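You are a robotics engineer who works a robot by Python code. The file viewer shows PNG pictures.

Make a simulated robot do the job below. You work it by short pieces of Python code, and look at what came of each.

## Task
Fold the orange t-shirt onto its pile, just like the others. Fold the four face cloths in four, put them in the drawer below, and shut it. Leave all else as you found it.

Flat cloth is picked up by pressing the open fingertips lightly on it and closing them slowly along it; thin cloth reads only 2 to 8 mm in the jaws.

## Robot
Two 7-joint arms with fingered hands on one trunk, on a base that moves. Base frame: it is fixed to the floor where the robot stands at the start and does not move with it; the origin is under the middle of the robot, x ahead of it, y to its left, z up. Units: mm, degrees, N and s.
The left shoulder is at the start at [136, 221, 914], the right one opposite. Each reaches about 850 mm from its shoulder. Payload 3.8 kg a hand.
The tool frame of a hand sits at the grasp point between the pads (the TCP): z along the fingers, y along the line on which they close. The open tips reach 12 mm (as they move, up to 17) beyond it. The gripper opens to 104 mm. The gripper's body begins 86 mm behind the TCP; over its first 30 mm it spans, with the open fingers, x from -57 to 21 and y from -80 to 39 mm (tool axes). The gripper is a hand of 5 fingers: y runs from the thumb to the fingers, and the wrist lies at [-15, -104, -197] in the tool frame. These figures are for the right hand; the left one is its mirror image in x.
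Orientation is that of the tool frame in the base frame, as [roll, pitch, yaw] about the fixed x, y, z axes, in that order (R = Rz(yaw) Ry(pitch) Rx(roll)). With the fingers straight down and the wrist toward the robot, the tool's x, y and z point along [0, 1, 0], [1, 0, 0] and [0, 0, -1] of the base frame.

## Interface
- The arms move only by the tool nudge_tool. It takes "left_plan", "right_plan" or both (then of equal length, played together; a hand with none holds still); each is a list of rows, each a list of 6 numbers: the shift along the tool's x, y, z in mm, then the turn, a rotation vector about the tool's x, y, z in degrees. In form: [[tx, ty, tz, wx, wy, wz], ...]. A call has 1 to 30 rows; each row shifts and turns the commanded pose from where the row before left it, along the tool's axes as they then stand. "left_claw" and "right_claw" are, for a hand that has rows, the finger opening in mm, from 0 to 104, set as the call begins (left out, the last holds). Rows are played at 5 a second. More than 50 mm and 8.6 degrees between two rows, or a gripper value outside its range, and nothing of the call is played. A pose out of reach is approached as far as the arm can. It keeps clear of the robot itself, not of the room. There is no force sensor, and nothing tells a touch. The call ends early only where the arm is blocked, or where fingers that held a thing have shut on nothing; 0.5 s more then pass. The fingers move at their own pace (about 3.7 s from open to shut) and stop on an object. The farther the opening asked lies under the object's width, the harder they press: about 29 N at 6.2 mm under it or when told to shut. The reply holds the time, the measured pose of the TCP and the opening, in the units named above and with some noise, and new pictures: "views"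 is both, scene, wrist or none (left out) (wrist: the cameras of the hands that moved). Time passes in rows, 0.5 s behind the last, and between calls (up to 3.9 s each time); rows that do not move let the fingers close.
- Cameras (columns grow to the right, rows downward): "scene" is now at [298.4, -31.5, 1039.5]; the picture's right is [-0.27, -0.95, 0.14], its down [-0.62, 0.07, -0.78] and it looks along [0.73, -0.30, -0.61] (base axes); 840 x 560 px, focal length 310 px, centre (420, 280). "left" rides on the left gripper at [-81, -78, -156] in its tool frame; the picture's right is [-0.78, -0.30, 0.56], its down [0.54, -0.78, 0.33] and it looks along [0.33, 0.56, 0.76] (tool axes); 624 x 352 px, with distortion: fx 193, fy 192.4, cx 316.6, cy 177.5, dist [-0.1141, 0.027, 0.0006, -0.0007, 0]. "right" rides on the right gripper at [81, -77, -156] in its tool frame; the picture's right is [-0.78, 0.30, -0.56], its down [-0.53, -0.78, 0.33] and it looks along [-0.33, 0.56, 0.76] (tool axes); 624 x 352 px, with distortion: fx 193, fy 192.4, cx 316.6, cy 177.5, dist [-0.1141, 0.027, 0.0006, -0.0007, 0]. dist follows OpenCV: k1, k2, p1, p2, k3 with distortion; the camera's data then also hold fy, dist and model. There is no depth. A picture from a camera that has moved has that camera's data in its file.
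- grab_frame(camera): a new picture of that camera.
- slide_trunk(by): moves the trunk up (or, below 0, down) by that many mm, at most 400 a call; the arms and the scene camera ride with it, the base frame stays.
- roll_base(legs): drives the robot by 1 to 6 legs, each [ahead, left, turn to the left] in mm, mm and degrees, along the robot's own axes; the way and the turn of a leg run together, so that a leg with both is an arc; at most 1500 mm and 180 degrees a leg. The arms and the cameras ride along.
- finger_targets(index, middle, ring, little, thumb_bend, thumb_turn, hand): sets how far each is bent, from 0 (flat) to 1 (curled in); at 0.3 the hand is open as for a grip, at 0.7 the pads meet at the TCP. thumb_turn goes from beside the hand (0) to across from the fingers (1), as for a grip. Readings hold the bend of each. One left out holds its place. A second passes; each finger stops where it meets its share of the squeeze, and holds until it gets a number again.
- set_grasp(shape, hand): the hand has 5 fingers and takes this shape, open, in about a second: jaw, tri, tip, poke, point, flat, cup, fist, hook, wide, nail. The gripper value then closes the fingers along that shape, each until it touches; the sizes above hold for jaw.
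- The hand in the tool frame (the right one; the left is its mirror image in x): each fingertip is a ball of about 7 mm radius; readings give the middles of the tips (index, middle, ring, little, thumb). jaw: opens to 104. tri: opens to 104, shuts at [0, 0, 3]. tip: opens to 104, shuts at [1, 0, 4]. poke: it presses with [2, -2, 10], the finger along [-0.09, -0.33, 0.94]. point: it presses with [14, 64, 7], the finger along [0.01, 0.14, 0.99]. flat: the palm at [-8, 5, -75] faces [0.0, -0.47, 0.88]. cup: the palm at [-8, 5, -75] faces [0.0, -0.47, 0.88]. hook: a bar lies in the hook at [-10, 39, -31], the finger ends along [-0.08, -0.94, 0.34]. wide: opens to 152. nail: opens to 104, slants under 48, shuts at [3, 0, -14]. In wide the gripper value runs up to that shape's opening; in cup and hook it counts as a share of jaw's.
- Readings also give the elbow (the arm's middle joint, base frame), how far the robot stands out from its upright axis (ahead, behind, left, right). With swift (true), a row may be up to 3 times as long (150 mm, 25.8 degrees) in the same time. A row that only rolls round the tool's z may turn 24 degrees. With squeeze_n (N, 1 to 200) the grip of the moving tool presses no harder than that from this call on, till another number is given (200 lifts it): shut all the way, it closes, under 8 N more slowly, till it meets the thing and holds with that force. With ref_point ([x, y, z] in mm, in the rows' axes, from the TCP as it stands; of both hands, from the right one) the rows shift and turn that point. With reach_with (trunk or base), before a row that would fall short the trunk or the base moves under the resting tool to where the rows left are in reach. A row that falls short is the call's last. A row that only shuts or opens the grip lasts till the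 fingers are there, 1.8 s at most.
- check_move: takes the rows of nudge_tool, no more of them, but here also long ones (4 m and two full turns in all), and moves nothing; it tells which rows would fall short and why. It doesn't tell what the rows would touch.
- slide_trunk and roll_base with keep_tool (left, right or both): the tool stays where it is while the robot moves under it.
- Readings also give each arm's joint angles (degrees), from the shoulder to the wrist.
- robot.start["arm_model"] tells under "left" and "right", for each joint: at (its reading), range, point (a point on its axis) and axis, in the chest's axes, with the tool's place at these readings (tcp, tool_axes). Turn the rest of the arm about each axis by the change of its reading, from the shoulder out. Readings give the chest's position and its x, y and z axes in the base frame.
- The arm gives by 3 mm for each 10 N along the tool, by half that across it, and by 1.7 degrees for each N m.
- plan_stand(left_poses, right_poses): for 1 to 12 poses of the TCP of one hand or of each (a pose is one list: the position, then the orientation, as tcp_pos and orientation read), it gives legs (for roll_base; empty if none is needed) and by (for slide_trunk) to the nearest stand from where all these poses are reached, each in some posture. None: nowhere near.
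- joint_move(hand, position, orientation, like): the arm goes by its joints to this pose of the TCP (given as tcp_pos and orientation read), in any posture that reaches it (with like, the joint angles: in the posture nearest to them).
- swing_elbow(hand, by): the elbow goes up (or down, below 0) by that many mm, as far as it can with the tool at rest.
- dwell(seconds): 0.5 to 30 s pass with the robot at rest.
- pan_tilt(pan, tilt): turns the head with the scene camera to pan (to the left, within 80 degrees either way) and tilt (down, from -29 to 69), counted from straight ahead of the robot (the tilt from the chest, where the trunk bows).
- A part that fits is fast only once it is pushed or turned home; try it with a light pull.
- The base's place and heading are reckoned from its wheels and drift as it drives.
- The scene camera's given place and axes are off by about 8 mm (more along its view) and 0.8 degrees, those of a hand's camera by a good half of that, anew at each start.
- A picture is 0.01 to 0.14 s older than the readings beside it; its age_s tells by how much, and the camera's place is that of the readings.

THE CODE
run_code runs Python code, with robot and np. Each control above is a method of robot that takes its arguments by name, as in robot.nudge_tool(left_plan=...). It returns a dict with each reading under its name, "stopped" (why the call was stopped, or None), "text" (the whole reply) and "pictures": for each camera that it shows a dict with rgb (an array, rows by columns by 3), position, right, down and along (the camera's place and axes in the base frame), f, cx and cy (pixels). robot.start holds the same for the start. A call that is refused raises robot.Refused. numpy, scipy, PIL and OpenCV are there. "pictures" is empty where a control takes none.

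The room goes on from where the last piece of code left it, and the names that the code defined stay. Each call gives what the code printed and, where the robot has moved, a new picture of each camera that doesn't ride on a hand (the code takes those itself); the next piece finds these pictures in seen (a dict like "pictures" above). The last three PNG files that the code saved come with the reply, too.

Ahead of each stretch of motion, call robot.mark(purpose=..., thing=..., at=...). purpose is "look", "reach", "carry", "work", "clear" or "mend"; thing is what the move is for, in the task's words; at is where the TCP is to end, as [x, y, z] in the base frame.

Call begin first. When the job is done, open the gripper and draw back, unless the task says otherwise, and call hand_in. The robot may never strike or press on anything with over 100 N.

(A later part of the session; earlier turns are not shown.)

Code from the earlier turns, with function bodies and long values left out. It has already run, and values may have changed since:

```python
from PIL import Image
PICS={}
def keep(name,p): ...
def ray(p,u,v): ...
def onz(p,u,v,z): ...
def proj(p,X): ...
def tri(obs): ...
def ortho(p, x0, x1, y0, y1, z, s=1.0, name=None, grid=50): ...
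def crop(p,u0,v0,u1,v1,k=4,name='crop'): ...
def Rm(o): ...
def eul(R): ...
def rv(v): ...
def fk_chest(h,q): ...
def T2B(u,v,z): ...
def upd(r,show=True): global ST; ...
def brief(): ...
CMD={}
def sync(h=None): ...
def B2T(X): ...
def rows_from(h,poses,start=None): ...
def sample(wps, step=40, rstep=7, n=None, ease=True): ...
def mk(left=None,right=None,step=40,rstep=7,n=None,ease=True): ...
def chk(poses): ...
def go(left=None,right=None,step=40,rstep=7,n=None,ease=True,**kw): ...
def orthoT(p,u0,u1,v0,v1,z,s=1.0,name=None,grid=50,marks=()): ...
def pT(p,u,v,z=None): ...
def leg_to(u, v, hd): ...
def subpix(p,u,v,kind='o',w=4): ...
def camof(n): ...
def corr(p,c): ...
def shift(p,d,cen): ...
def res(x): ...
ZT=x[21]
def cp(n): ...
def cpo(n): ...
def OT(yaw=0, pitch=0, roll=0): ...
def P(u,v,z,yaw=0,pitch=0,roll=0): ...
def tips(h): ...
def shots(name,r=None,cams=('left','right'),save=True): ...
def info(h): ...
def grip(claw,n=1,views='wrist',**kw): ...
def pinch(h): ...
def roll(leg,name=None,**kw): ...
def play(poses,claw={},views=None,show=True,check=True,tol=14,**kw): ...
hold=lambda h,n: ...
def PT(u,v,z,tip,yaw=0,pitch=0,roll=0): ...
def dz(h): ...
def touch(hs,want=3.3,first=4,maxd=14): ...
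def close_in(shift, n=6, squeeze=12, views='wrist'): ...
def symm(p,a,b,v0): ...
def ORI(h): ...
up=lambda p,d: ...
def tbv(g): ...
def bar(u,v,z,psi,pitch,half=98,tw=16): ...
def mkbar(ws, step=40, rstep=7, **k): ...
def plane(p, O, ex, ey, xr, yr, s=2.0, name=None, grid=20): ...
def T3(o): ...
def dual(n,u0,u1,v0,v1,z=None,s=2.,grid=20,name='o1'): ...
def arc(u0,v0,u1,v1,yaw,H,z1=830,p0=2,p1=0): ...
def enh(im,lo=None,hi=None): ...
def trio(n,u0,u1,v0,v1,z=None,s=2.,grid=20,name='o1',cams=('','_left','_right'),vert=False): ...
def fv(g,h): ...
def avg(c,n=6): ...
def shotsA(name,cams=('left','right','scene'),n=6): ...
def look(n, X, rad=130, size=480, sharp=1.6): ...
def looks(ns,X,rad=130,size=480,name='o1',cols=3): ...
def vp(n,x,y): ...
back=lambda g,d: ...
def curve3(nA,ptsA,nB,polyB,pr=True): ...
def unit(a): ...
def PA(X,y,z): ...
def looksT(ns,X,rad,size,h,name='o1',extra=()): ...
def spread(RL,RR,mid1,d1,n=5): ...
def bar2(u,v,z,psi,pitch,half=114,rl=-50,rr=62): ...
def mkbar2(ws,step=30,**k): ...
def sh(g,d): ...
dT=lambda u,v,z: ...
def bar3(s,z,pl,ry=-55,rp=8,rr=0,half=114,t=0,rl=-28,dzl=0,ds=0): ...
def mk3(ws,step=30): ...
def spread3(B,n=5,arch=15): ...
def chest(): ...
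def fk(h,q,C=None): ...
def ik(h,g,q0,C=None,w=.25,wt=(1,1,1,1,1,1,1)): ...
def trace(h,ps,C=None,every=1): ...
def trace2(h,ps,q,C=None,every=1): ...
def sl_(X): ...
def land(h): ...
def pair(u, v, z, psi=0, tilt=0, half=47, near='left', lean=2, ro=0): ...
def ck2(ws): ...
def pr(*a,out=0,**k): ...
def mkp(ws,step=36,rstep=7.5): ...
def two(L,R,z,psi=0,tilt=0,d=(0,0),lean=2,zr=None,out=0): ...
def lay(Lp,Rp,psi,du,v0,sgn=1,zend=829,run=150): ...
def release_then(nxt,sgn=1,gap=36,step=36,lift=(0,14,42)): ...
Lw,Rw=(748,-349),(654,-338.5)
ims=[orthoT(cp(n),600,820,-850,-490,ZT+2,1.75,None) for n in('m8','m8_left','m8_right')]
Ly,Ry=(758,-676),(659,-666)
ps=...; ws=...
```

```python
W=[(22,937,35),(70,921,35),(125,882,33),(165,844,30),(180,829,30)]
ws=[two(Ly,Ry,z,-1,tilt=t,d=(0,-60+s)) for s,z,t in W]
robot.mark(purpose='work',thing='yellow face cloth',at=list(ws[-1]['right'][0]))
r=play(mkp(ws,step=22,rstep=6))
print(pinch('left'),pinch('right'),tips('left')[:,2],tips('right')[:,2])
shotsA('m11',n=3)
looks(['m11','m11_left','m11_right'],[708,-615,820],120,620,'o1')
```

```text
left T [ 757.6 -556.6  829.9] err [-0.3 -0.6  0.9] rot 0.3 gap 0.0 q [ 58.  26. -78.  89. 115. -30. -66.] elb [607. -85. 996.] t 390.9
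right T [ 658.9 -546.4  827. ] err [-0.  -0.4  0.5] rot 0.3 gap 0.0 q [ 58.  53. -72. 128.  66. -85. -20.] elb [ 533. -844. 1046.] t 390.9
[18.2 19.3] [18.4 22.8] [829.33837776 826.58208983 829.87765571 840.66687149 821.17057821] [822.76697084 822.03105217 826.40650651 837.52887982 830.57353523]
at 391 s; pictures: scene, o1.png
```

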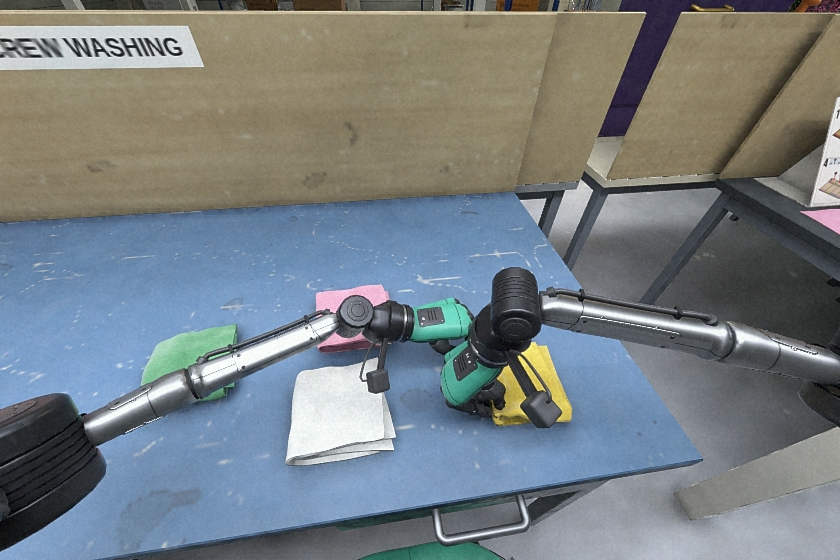

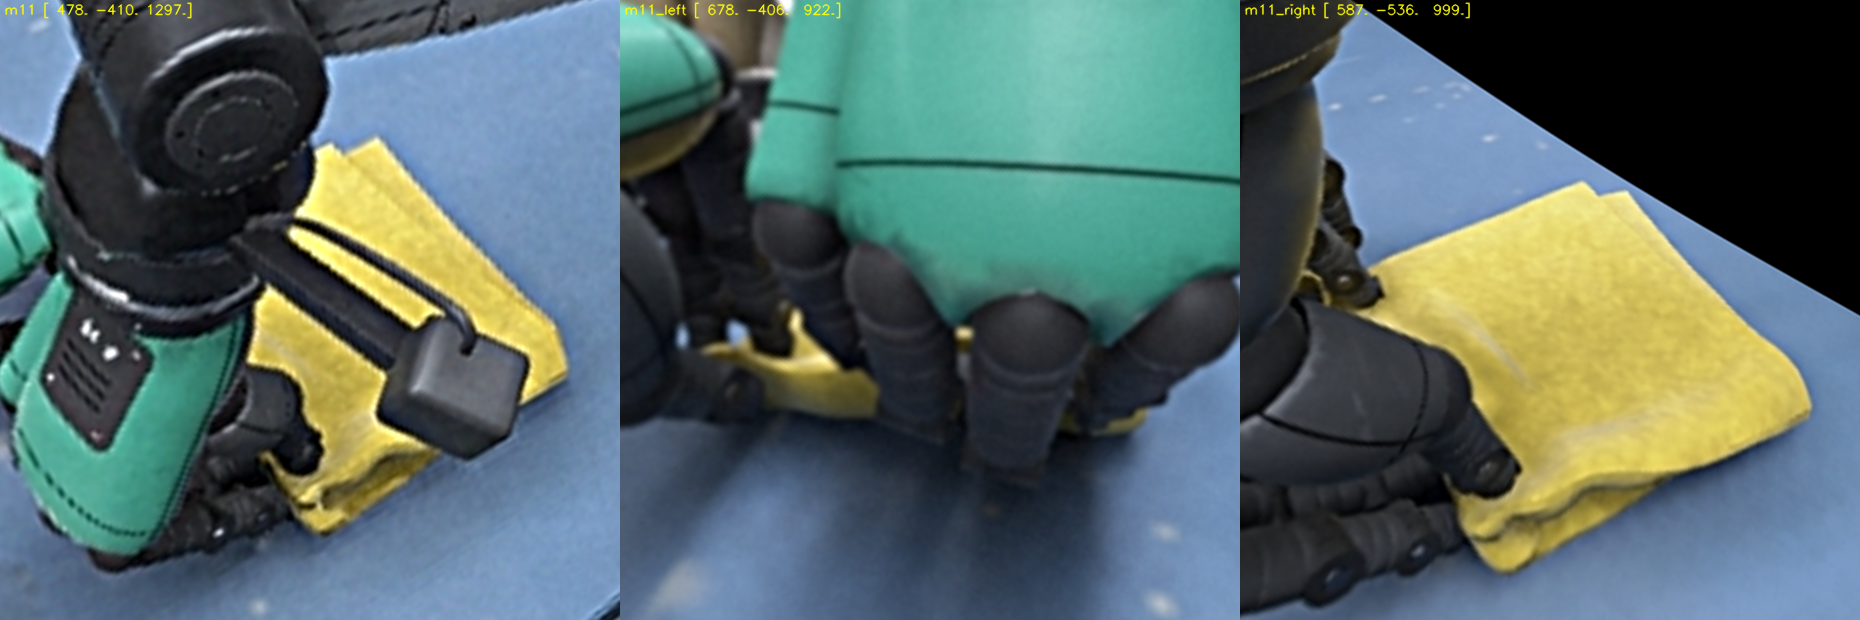

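```python
ims=[look(n,[705,-335,815],100,620,sharp=2.0) for n in('m8','m8_right','m11')]
im=np.hstack(ims).astype(float)/255
Image.fromarray((np.clip((im-.35)/.62,0,1)**1.8*255).astype(np.uint8)).save('o4.png')
```

```text
at 391 s; pictures: o4.png
```

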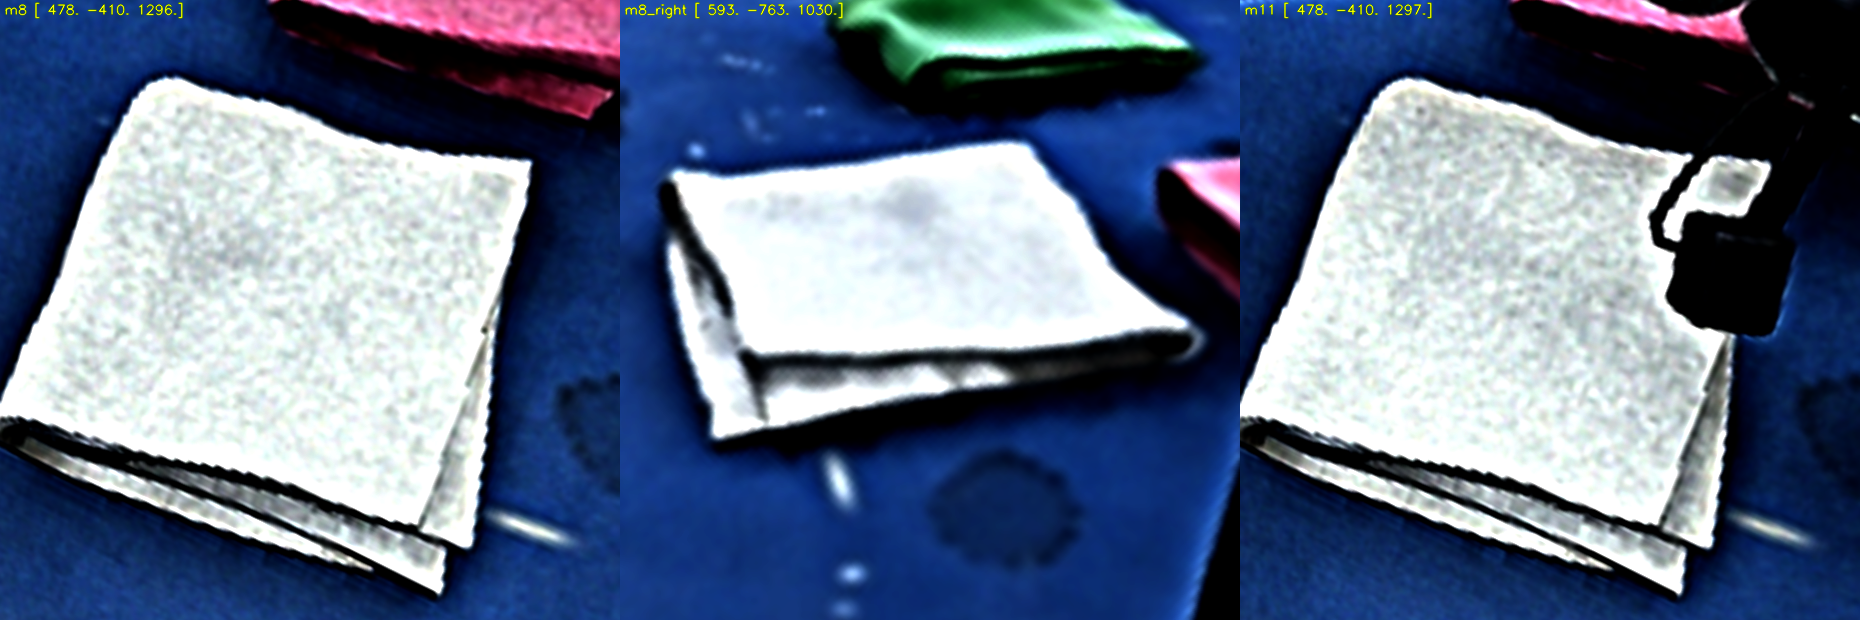

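```python
print('white far-left',T3([vp('m8',165,80),vp('m8_right',403,145)]))
print('white far-right',T3([vp('m8',530,162),vp('m8_right',572,325)]))
print('white near-left',T3([vp('m8',3,415),vp('m8_right',55,172)]))
print('white near-right top',T3([vp('m8',418,520),vp('m8_right',128,350)]))
curve3('m8',[(220,92),(270,105),(330,128),(400,148),(470,156)],'m8_right',[(408,146),(445,195),(480,250),(520,285),(572,322)])
looks(['m8','m9_right','m8_right'],[875,-350,815],100,620,'o4')
```

```text
white far-left (array([ 756.9, -268.4,  842.9]), [0.4, 0.4])
white far-right (array([ 772.5, -388.8,  827.2]), [0.7, 0.7])
white near-left (array([ 631.9, -264.1,  842.7]), [1.1, 1.1])
white near-right top (array([ 639.5, -389.5,  836.5]), [0.4, 0.4])
(220, 92) (array([ 757.4, -287.2,  843.3]), [0.0, 0.0]) [421. 163.]
(270, 105) (array([ 766.1, -301.1,  829.8]), [0.0, 0.0]) [455. 211.]
(330, 128) (array([ 760.2, -323.9,  835.6]), [0.0, 0.0]) [462. 222.]
(400, 148) (array([ 763.6, -347. ,  829.6]), [0.0, 0.0]) [497. 265.]
(470, 156) (array([ 769.6, -369.5,  826.8]), [0.0, 0.0]) [540. 299.]
at 391 s; pictures: o4.png
```

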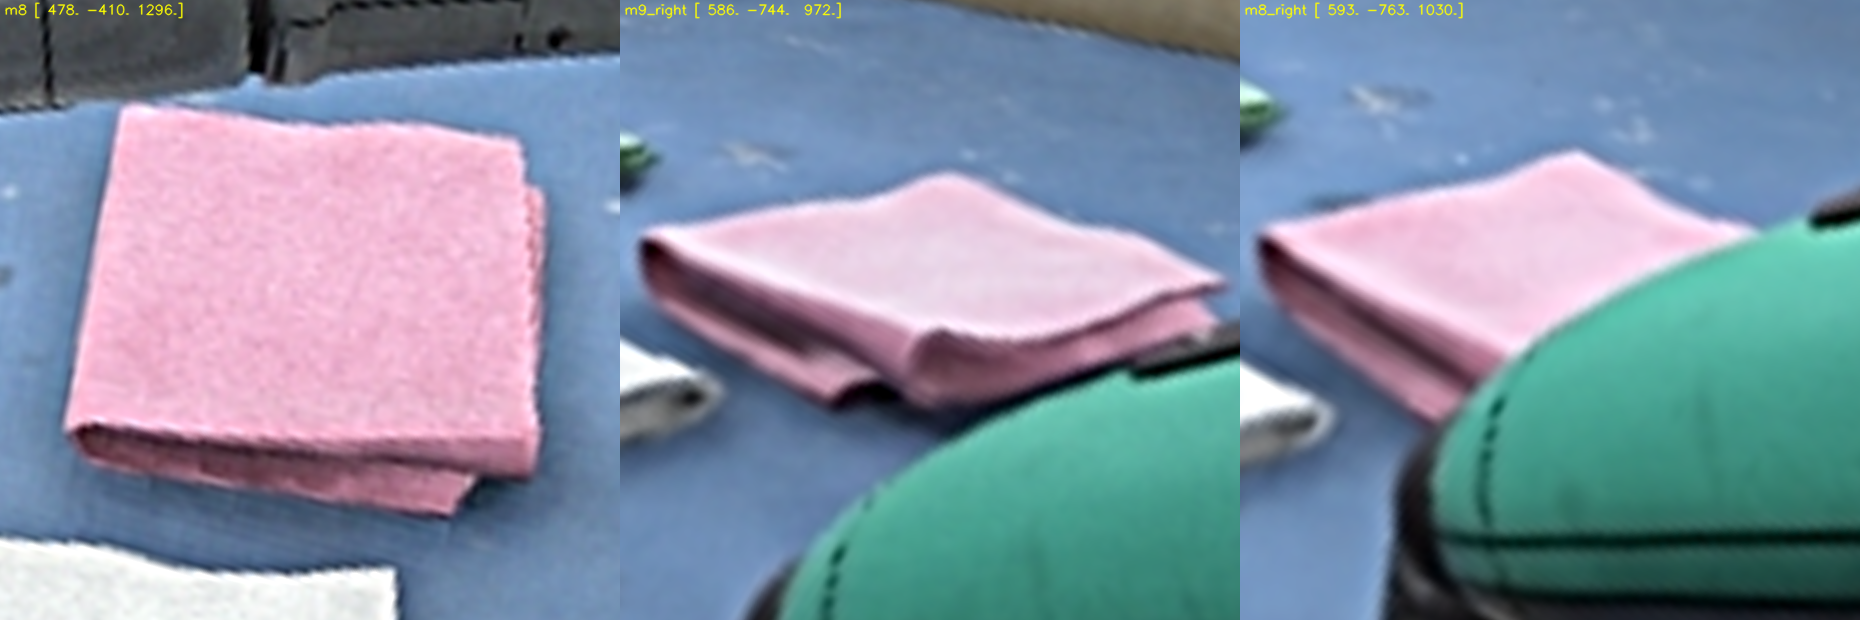

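```python
X=T2B(560,-520,690);c=[]
for n,p in PICS.items():
    try:
        q=cp(n);uv=proj(q,X);o=B2T(q['position']);H,W_=q['rgb'].shape[:2]
        if np.all(np.isfinite(uv)) and 20<uv[0]<W_-20 and 20<uv[1]<H-20 and o[0]<470:
            el=np.degrees(np.arctan2(o[2]-803,556-o[0]));c.append((round(el),n,o.round()))
    except Exception as e: pass
c.sort(key=lambda x:x[0]);print(c[:14])
looks([x[1] for x in c[:3]],[560,-520,690],300,620,'o4')
```

```text
[(37, 's0_right', array([ 256., -435., 1026.])), (42, 's0_scene', array([ 290.,  -54., 1041.])), (49, 's2_right', array([ 302., -240., 1097.])), (52, 's2', array([  96.,   33., 1395.])), (76, 'c1', array([ 416., -336., 1379.])), (76, 'c2', array([ 416., -336., 1378.])), (76, 'c4', array([ 416., -336., 1380.])), (76, 'c5', array([ 416., -336., 1380.])), (76, 'c7', array([ 416., -336., 1379.])), (76, 'c8', array([ 416., -336., 1379.])), (76, 'c10', array([ 416., -336., 1379.])), (76, 'c11', array([ 416., -336., 1379.])), (76, 'c12', array([ 416., -336., 1379.])), (77, 'p1', array([ 451., -336., 1273.]))]
at 391 s; pictures: o4.png
```

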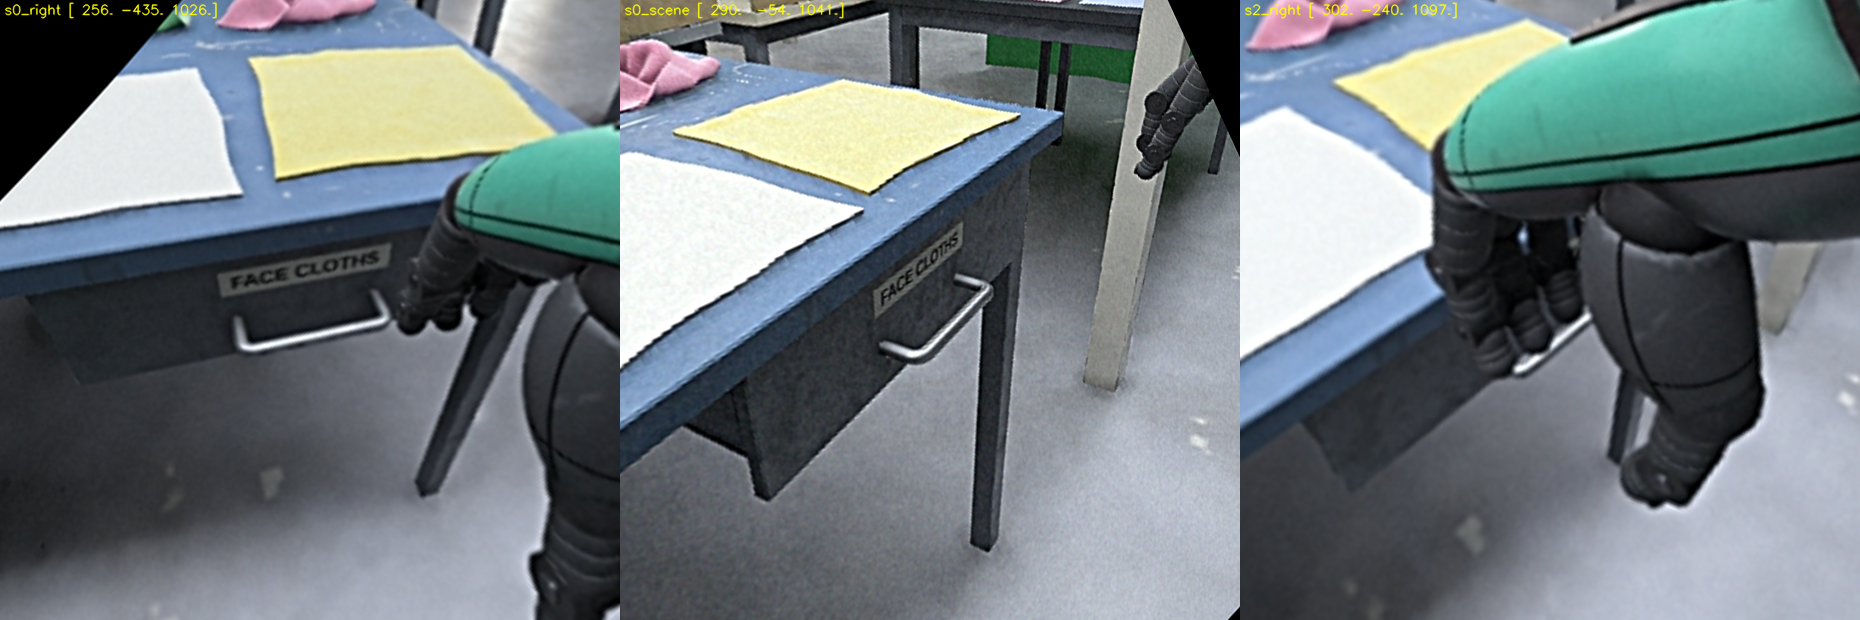

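```python
ims=[look(n,[570,-400,690],170,900,sharp=2.0) for n in('s0_right','s0_scene')]
im=np.hstack(ims).astype(float)/255
Image.fromarray((np.clip(im*1.6,0,1)**.7*255).astype(np.uint8)).save('o4.png')
```

```text
at 391 s; pictures: o4.png
```

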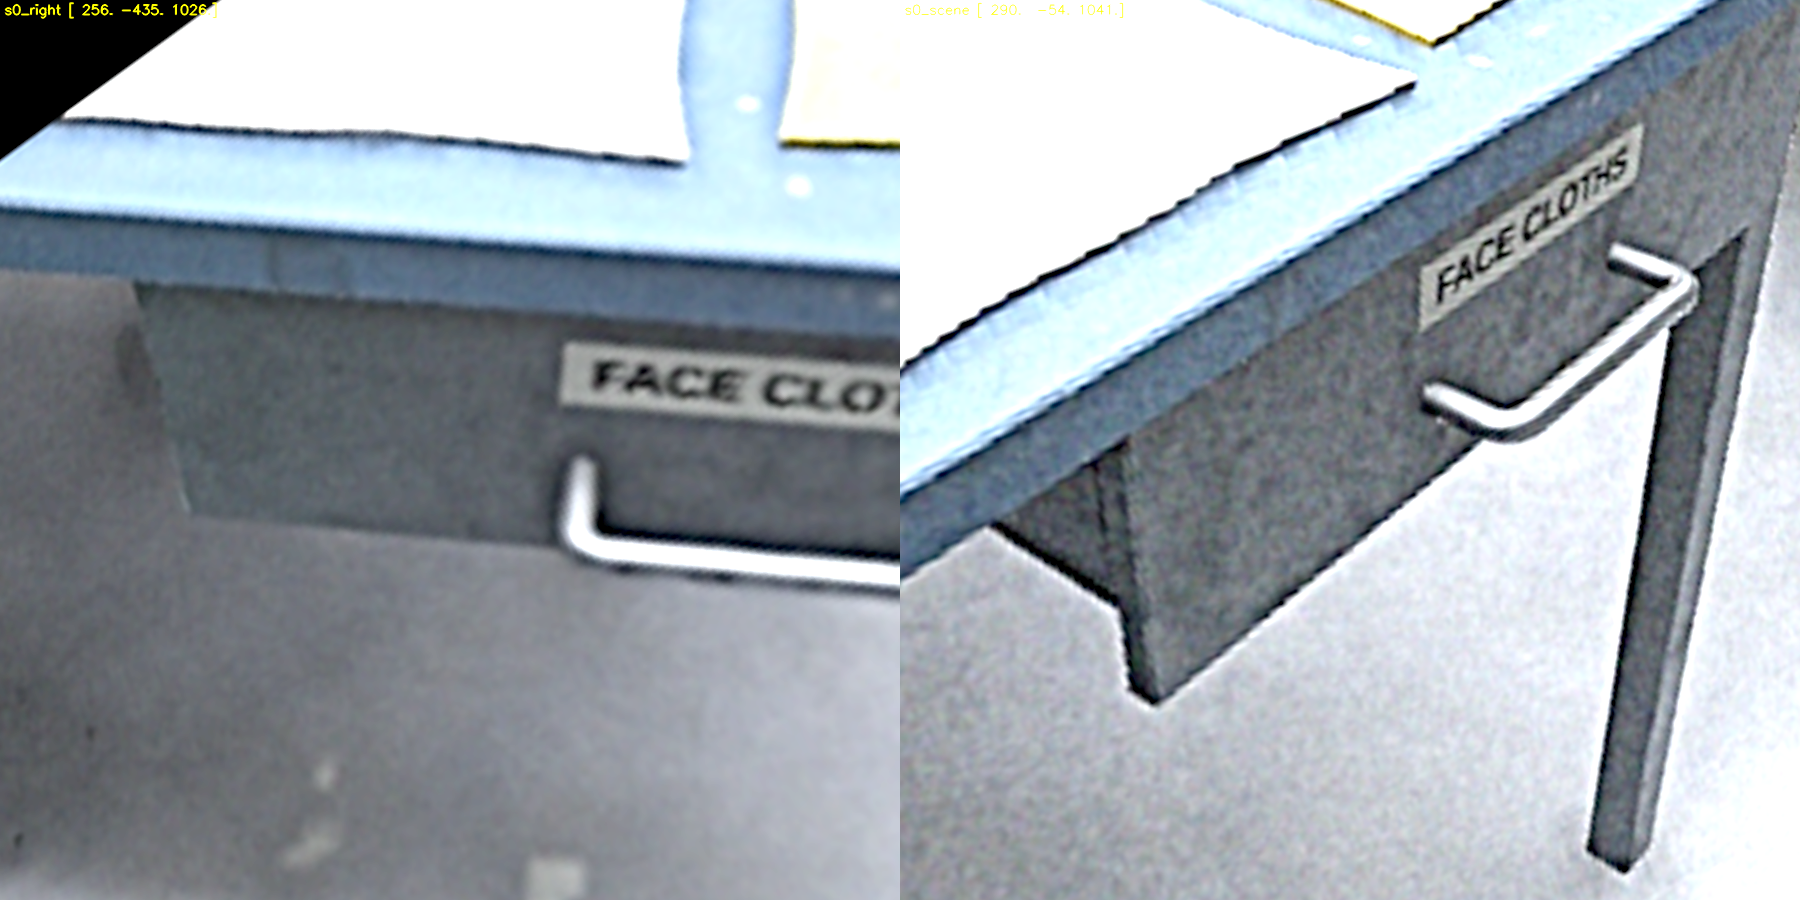

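```python
print('front bottom-left',T3([vp('s0_right',188,513),vp('s0_scene',255,705)]))
print('handle root L',T3([vp('s0_right',581,462),vp('s0_scene',528,392)]))
print('handle bend L',T3([vp('s0_right',585,542),vp('s0_scene',607,425)]))
print('label BL',T3([vp('s0_right',558,405),vp('s0_scene',520,333)]))
def onplane(n,x,y,axis,val):
    p,a,b=vp(n,x,y);o,d=ray(p,a,b);o=B2T(o);d=B2T(d);return (o+d*(val-o[axis])/d[axis]).round(1)
F=T3([vp('s0_right',188,513),vp('s0_scene',255,705)])[0]
print('face top-left seen',onplane('s0_scene',228,435,0,F[0]),'face bottom right',onplane('s0_scene',845,230,0,F[0]),'face back corner',onplane('s0_scene',230,690,1,F[1]))
for dv in(8,20): print('box bottom',onplane('s0_scene',218,610,1,F[1]-dv),onplane('s0_scene',95,530,1,F[1]-dv))
print('handle root R',onplane('s0_scene',712,252,0,F[0]),'bend R',onplane('s0_scene',788,288,0,F[0]-40))
```

```text
front bottom-left (array([ 570.1, -291.3,  640.5]), [1.0, 1.0])
handle root L (array([ 570. , -449.6,  688.9]), [0.1, 0.1])
handle bend L (array([ 533.5, -452.6,  687.4]), [0.5, 0.5])
label BL (array([ 566.6, -439.2,  722.7]), [1.1, 1.1])
face top-left seen [ 570.1 -292.6  761.5] face bottom right [ 570.1 -740.3  632.1] face back corner [ 583.4 -291.3  640.3]
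box bottom [ 594.1 -299.3  667.6] [ 659.5 -299.3  669.1]
box bottom [ 608.9 -311.3  649.3] [ 677.5 -311.3  650.9]
handle root R [ 570.1 -590.9  687.6] bend R [ 530.1 -590.   684.6]
at 391 s; pictures: none, as the robot has not moved
```

```python
def hand_spheres(h,gap=30):
    S=[];g=gap/2+7
    def seg(a,b,r0,r1,n=4):
        for t in np.linspace(0,1,n): S.append(list(np.array(a)*(1-t)+np.array(b)*t)+[r0*(1-t)+r1*t])
    for x,xk,zt in((6,12,4),(-11,-8,4),(-28,-28,0),(-43,-47,-13)):
        mid=(x*.5+xk*.5,g*.6+32,-42+zt*.4);seg((x,g,zt),mid,8,11);seg(mid,(xk,38,-90),11,13)
    for x in(4,-17,-38): seg((x,30,-95),(-15+(x+15)*.35,-55,-160),18,24,5)
    seg((0,-g-1,3),(4,-g*.6-26,-42),8,13);seg((4,-g*.6-26,-42),(4,-48,-105),14,22)
    seg((-15,-60,-162),(-15,-104,-197),38,45,3)
    S.append([81,-77,-156,26]);seg((20,-80,-175),(81,-82,-165),10,10)
    S=np.array(S,float)
    if h=='left': S[:,0]*=-1
    return S
def placed(h,g,gap=30):
    S=hand_spheres(h,gap);return S[:,:3]@g[1].T+g[0],S[:,3]
def hh(ps,gap=30):
    o=[]
    for a,b in zip(ps['left'],ps['right']):
        A,ra=placed('left',a,gap);B,rb=placed('right',b,gap)
        o.append(round((np.linalg.norm(A[:,None]-B[None],axis=2)-ra[:,None]-rb[None]).min()))
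    return o
print(hh({h:[CMD[h]] for h in CMD},0))
def par(u,v,z,pitch=17,psi=6,half=44,ro=25,yi=10,out=0):
    l=np.array([-np.sin(np.radians(psi)),np.cos(np.radians(psi))])*(half+out)
    return {'left':P(u+l[0],v+l[1],z,psi-yi,pitch,-ro),'right':P(u-l[0],v-l[1],z,psi+yi,pitch,ro)}
mid={'left':P(800,-390,925,-55,25,-12),'right':P(720,-520,925,55,0,10)}
ps=release_then([mid,par(745+62,-84-280,905,out=14)],step=44)
print(len(ps['left']),hh(ps,44));trace('left',ps['left'],every=4);trace('right',ps['right'],every=4)
print(hh(mkp([par(745,-84,830)])) [-1])
```

```text
[15]
21 [15, 15, 15, 15, 15, 14, 14, 15, 14, 8, 20, 43, 64, 77, 85, 91, 94, 91, 85, 79, 76]
1 [ 758. -554.  830.] [ 58.  26. -78.  89. 115. -31. -66.] 0.0 elb [608. -84. 998.]
5 [ 758. -549.  835.] [ 59.  27. -78.  91. 115. -31. -66.] 0.0 elb [ 607.  -79. 1000.]
9 [ 770. -490.  904.] [ 69.  42. -82. 107. 109. -24. -42.] 0.1 elb [ 603.  -14. 1058.]
13 [ 799. -397.  925.] [ 78.  58. -88. 116.  95. -19. -11.] 0.3 elb [ 562.   46. 1107.]
17 [ 804. -339.  922.] [ 61.  68. -73. 127.  41. -26.  54.] 0.3 elb [ 507.   76. 1092.]
21 [ 801. -306.  905.] [ 48.  69. -65. 134.  17. -43.  87.] 0.0 elb [ 487.   80. 1076.]
1 [ 659. -544.  828.] [ 58.  52. -71. 128.  67. -85. -20.] 0.0 elb [ 534. -842. 1046.]
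5 [ 659. -539.  832.] [ 59.  51. -71. 128.  67. -86. -19.] 0.0 elb [ 538. -839. 1045.]
9 [ 670. -521.  902.] [ 61.  55. -61. 131.  78. -83.  -9.] 0.0 elb [ 534. -851. 1064.]
13 [ 716. -521.  925.] [ 54.  64. -52. 128.  84. -64.  -0.] 0.0 elb [ 492. -880. 1077.]
17 [ 764. -485.  922.] [ 47.  62. -51. 128.  66. -48.  25.] 0.0 elb [ 487. -874. 1056.]
21 [ 813. -422.  905.] [ 38.  45. -49. 123.  32. -48.  53.] 0.0 elb [ 503. -818.  983.]
51
at 391 s; pictures: none, as the robot has not moved
```

```python
robot.mark(purpose='clear',thing='yellow face cloth',at=list(T2B(660,-525,875)))
mid={'left':P(815,-385,925,-55,25,-12),'right':P(712,-520,925,55,0,10)}
ps=release_then([mid,par(745+62,-84-280,905,out=14)],step=44)
print(min(hh(ps,44)))
r=play(ps,claw={'left':44,'right':44},show=False)
shotsA('n0',n=3)
robot.mark(purpose='mend',thing='green face cloth',at=list(T2B(750,-128,822)))
roll(leg_to(275,-120,4.8))
shotsA('n1',n=3)
looks(['n1','n1_left','n1_right'],[790,-80,820],120,620,'o1')
orthoT(cp('n0'),560,1000,-850,-200,ZT+15,2,'o2')
```

```text
14
base T [ 279.2 -121.6] hd 4.6 t 397.8 L [739.3 -24.5 904.9] R [ 751.6 -141.1  905. ]
at 398 s; pictures: scene, o1.png, o2.png
```

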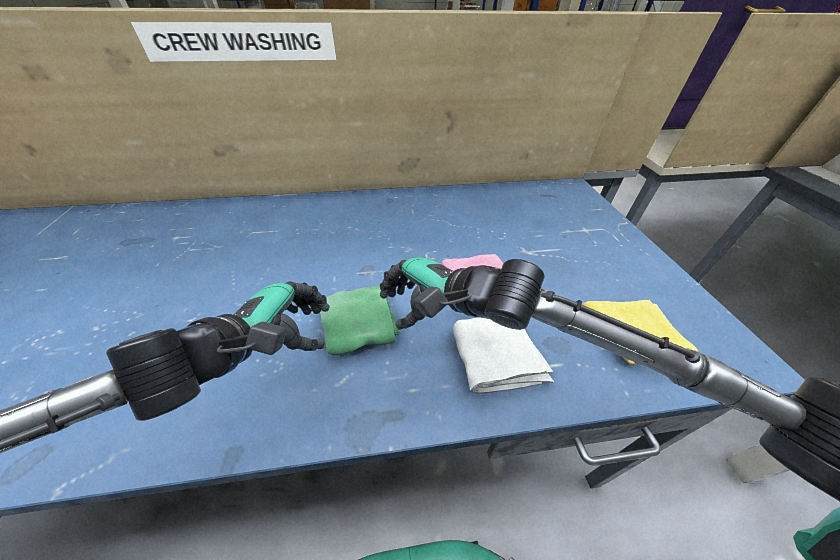

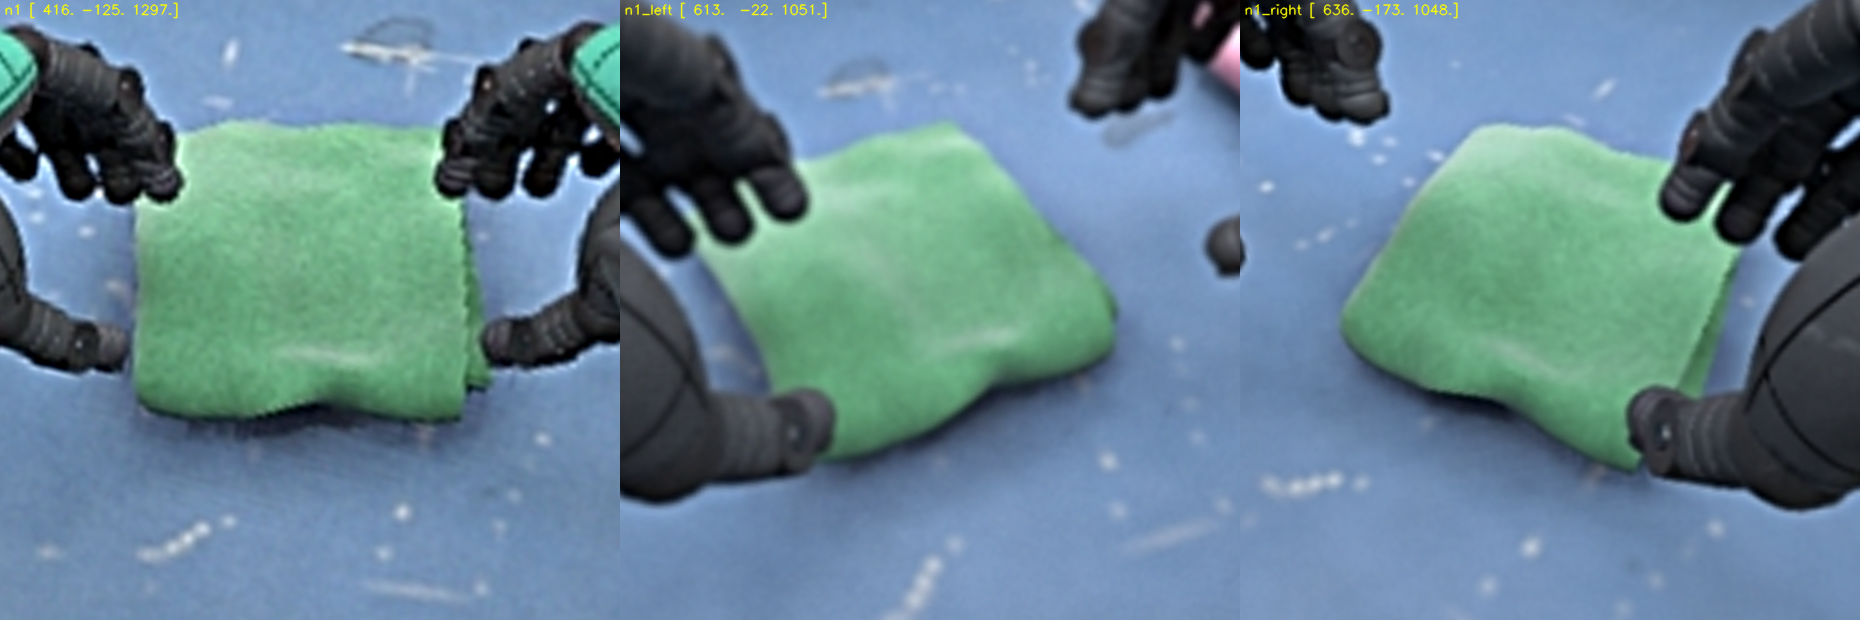

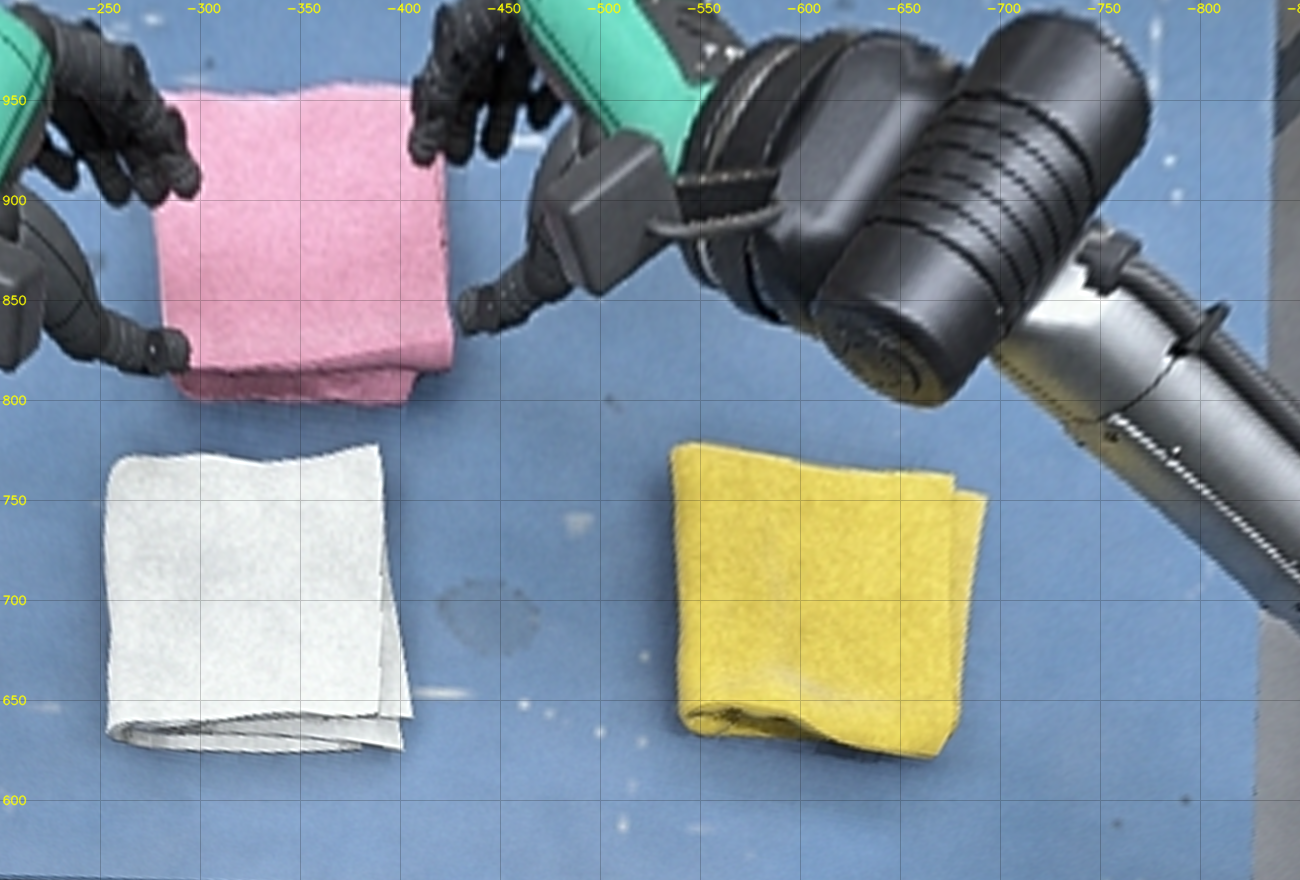

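```python
ims=[orthoT(cp(n),690,830,-180,20,815,3.1,None,grid=20) for n in('n1','n1_left','n1_right')]
Image.fromarray(np.hstack(ims)).save('o2.png')
print('dent top',T3([vp('n1',325,355),vp('n1_left',358,338),vp('n1_right',282,355)]))
print('nose right',T3([vp('n1',460,418),vp('n1_right',393,470)]))
print('nose left',T3([vp('n1',140,402),vp('n1_right',103,325)]))
print('far right',T3([vp('n1',436,130),vp('n1_left',330,123)]))
curve3('n1',[(180,415),(230,418),(280,410),(320,402),(380,413),(430,420)],'n1_right',[(103,325),(125,358),(180,392),(250,402),(290,420),(340,452),(393,470)])
```

```text
dent top (array([758.9, -88.7, 835.1]), [1.2, 1.8, 1.0])
nose right (array([ 743.1, -140.2,  825.5]), [0.8, 0.8])
nose left (array([736.9, -23.5, 827.5]), [2.4, 2.4])
far right (array([ 885.9, -121.6,  827.9]), [0.6, 0.6])
(180, 415) (array([735. , -38.7, 820.3]), [0.0, 0.0]) [135. 364.]
(230, 418) (array([730.8, -58.3, 828.1]), [0.1, 0.1]) [168. 384.]
(280, 410) (array([727.5, -77. , 841.1]), [0.1, 0.1]) [201. 395.]
(320, 402) (array([736.2, -90.2, 836. ]), [0.1, 0.1]) [252. 403.]
(380, 413) (array([ 741.4, -111.7,  825.3]), [0.1, 0.1]) [315. 436.]
(430, 420) (array([ 748. , -130.1,  814.3]), [0.0, 0.0]) [372. 463.]
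at 398 s; pictures: o2.png
```

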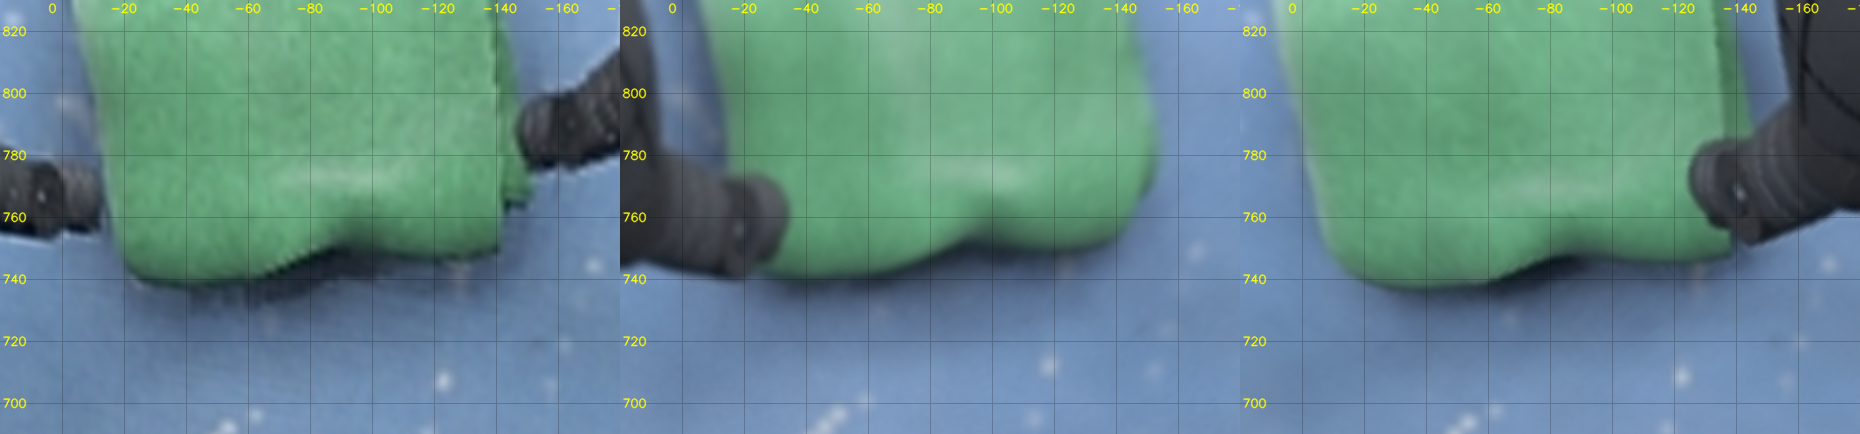

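```python
gl,gr=32,42
def gp(dz,du=0): return {'left':PT(721+du,-40,811+dz,(0,-gl/2-8,3),-4,20,-25),'right':PT(731+du,-120,810.5+dz,(0,-gr/2-8,3),16,17,25)}
print(hh(mkp([gp(30),gp(0)]),40))
robot.mark(purpose='mend',thing='green face cloth',at=list(gp(0)['right'][0]))
r=play(mkp([gp(35,-3),gp(1)],step=22),claw={'left':gl,'right':gr},show=False)
info('left');info('right')
shotsA('n2',n=2)
looks(['n2','n2_left','n2_right'],[755,-80,820],100,620,'o1')
```

```text
[66, 46, 36, 36, 36]
left cmd [742.7 -40.2 822.8] err [ 0.2 -2.7  2.1] rot [-0.3  0.1 -0. ] gap 33.3 tipz [  4.7   4.   -0.6 -11.9   2.8] tipy [ 22.6  23.7  23.9  26.2 -23.3] abs z [831.2 825.2 823.  827.1 814.4]
right cmd [ 757.2 -113.8  822.6] err [-0.  -2.8  1.7] rot [-0.1 -0.1  0.1] gap 42.1 tipz [  4.2   3.6  -0.1 -13.2   2.4] tipy [ 28.2  27.6  28.8  31.6 -28.8] abs z [831.5 824.6 821.7 828.1 813.9]
at 399 s; pictures: scene, o1.png
```

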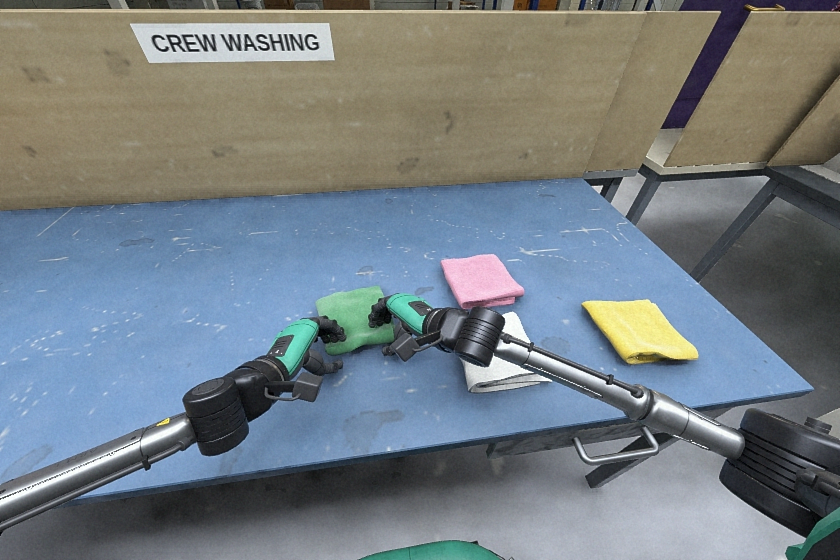

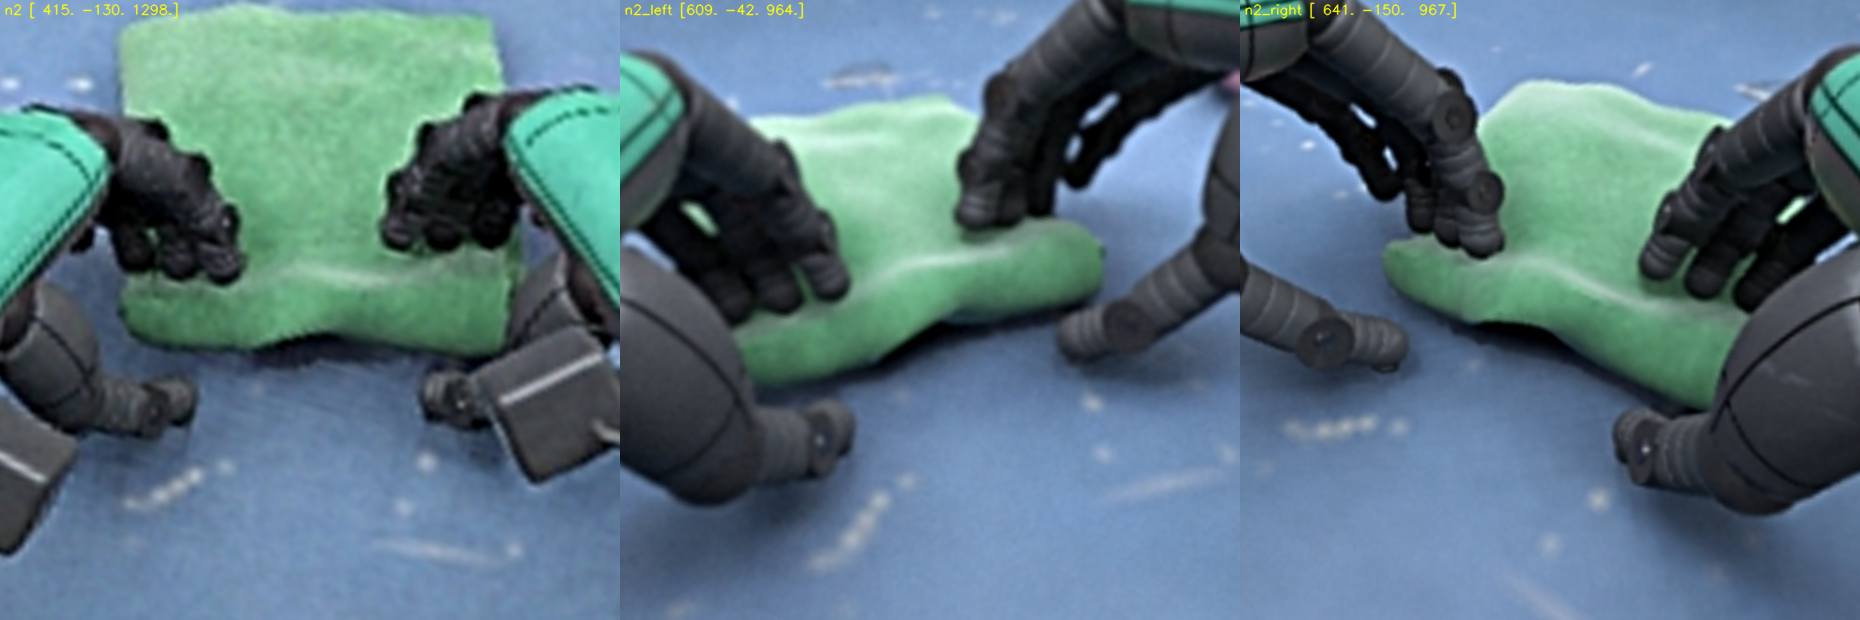

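```python
ps={}
for h,n_,f in(('left',6,9),('right',8,10)):
    p,R_=CMD[h];d=R_[:,1].copy();d[2]=0;d/=np.linalg.norm(d)
    ps[h]=[(p+d*f*min(1,(i+1)/n_)+[0,0,4*min(1,(i+1)/n_)**2],R_) for i in range(10)]
r=play(ps,claw={'left':0,'right':0},squeeze_n=14,show=False,check=False)
for h in('left','right'): info(h);print(pinch(h))
shotsA('n3',n=2)
looks(['n3','n3_left','n3_right'],[755,-80,820],100,620,'o1')
```

```text
left cmd [751.6 -40.9 826.8] err [ 1.  -2.5  3.6] rot [-0.4  0.2  0. ] gap 0.0 tipz [  3.9   4.5   1.5 -12.6   3.8] tipy [  4.    8.1   1.8   1.7 -10.3] abs z [830.5 824.6 818.6 824.9 823.1]
[15.6 21.4]
right cmd [ 766.9 -111.   826.6] err [ 0.4 -2.1  3.3] rot [-0.4  0.1 -0.1] gap 0.0 tipz [  5.3   4.    0.1 -11.4   3.7] tipy [  4.3   5.9   2.9   2.4 -13. ] abs z [829.5 823.4 820.1 823.3 822.4]
[19.1 21.8]
at 402 s; pictures: scene, o1.png
```

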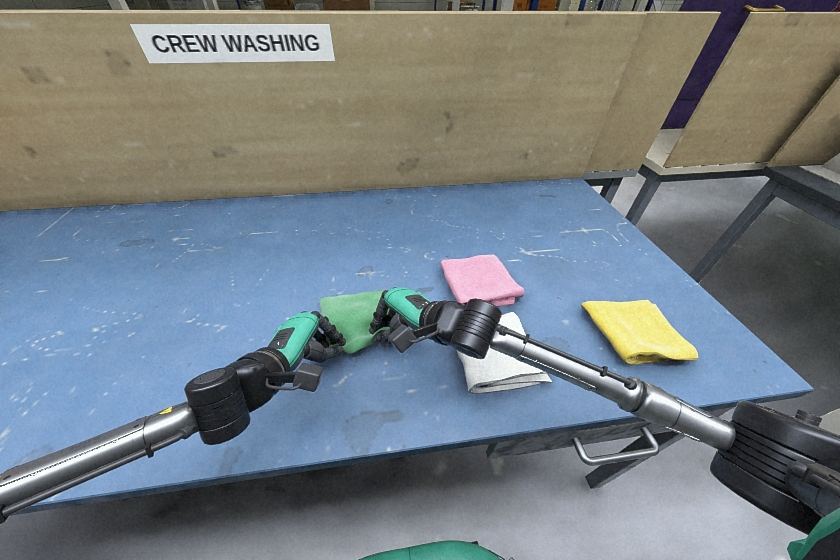

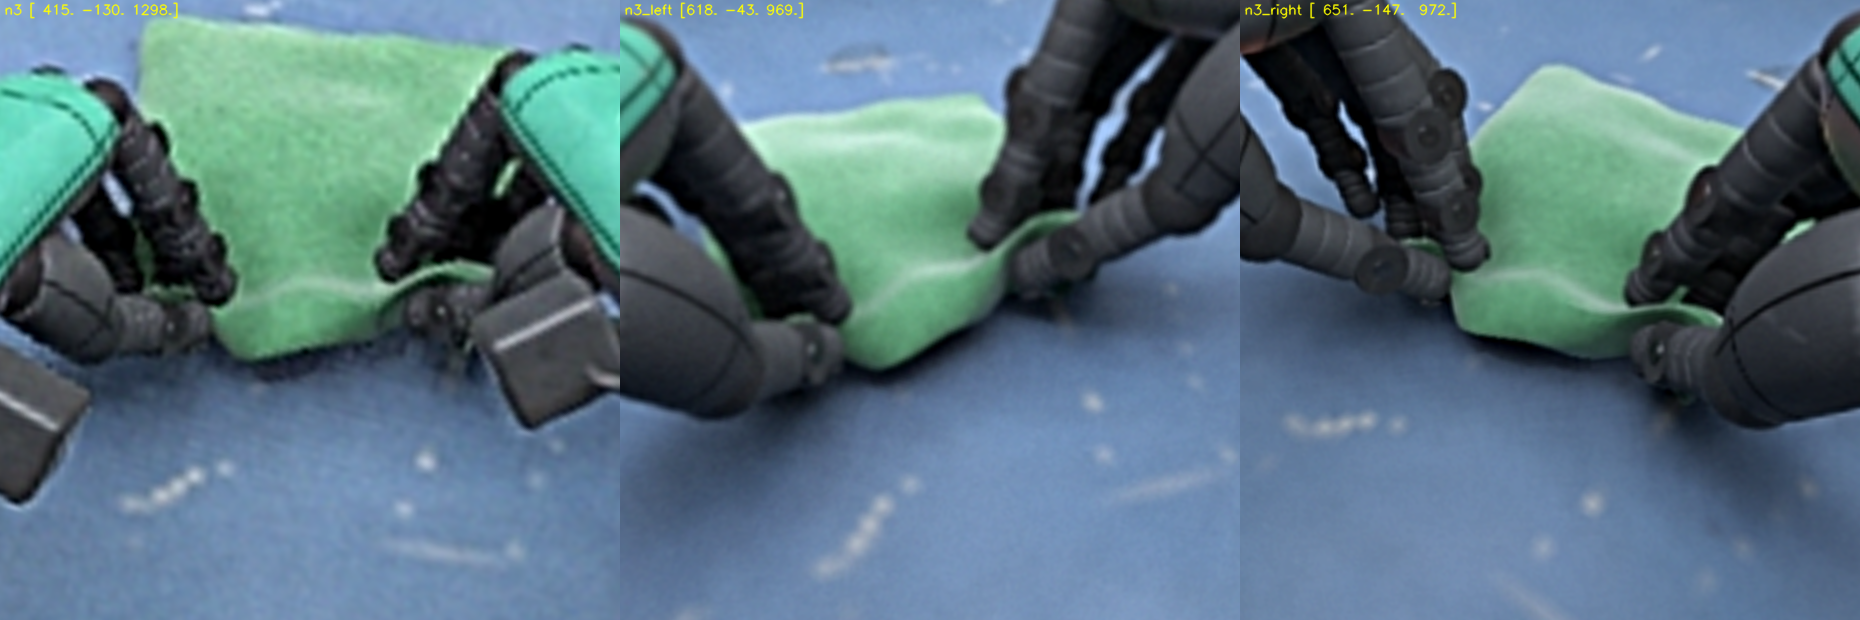

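```python
def gw(u,z,pitch,half=39.5,v=-77): 
    B=par(u,v,z,pitch,psi=8,half=half,ro=22,yi=8);return B
robot.mark(purpose='mend',thing='green face cloth',at=list(gw(860,957,25)['right'][0]))
ps=mkp([gw(765,850,18,37),gw(810,925,18,39),gw(865,958,25,40)],step=26);print(hh(ps,0))
r=play(ps)
print(pinch('left'),pinch('right'))
```

```text
[39, 25, 25, 27, 28, 30, 32, 34, 35]
left T [860.5 -42.  958.8] err [ 1.6 -4.4  0.8] rot 0.4 gap 0.0 q [ 64.  54. -68. 116.  18. -48.  82.] elb [ 500.  315. 1069.] t 404.4
right T [ 870.9 -118.1  958.2] err [ 0.5 -1.4  0.2] rot 0.6 gap 0.0 q [ 54.  32. -52. 102.  36. -44.  44.] elb [ 514. -483. 1001.] t 404.4
[14.8 18.3] [18.3 21.7]
at 404 s; pictures: scene
```

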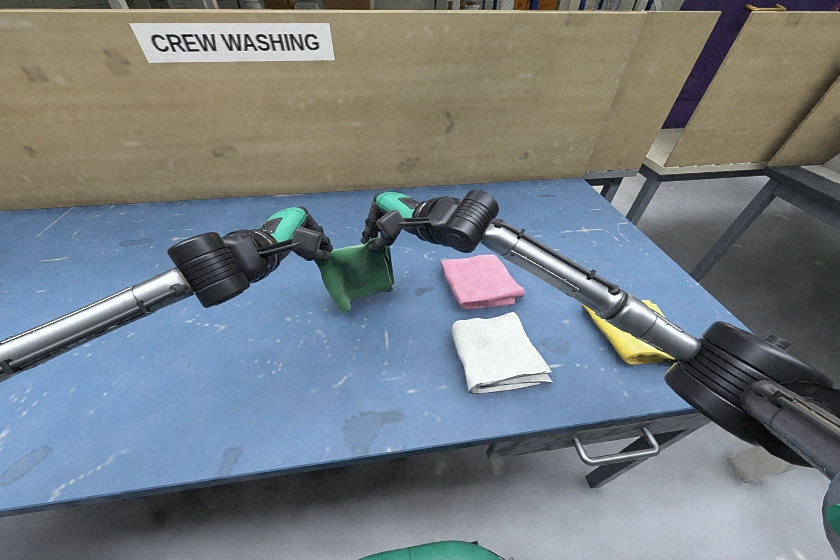

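```python
shotsA('n4',n=3)
looks(['n4','n4_left','n4_right'],[865,-77,890],110,620,'o1')
```

```text
at 405 s; pictures: o1.png
```

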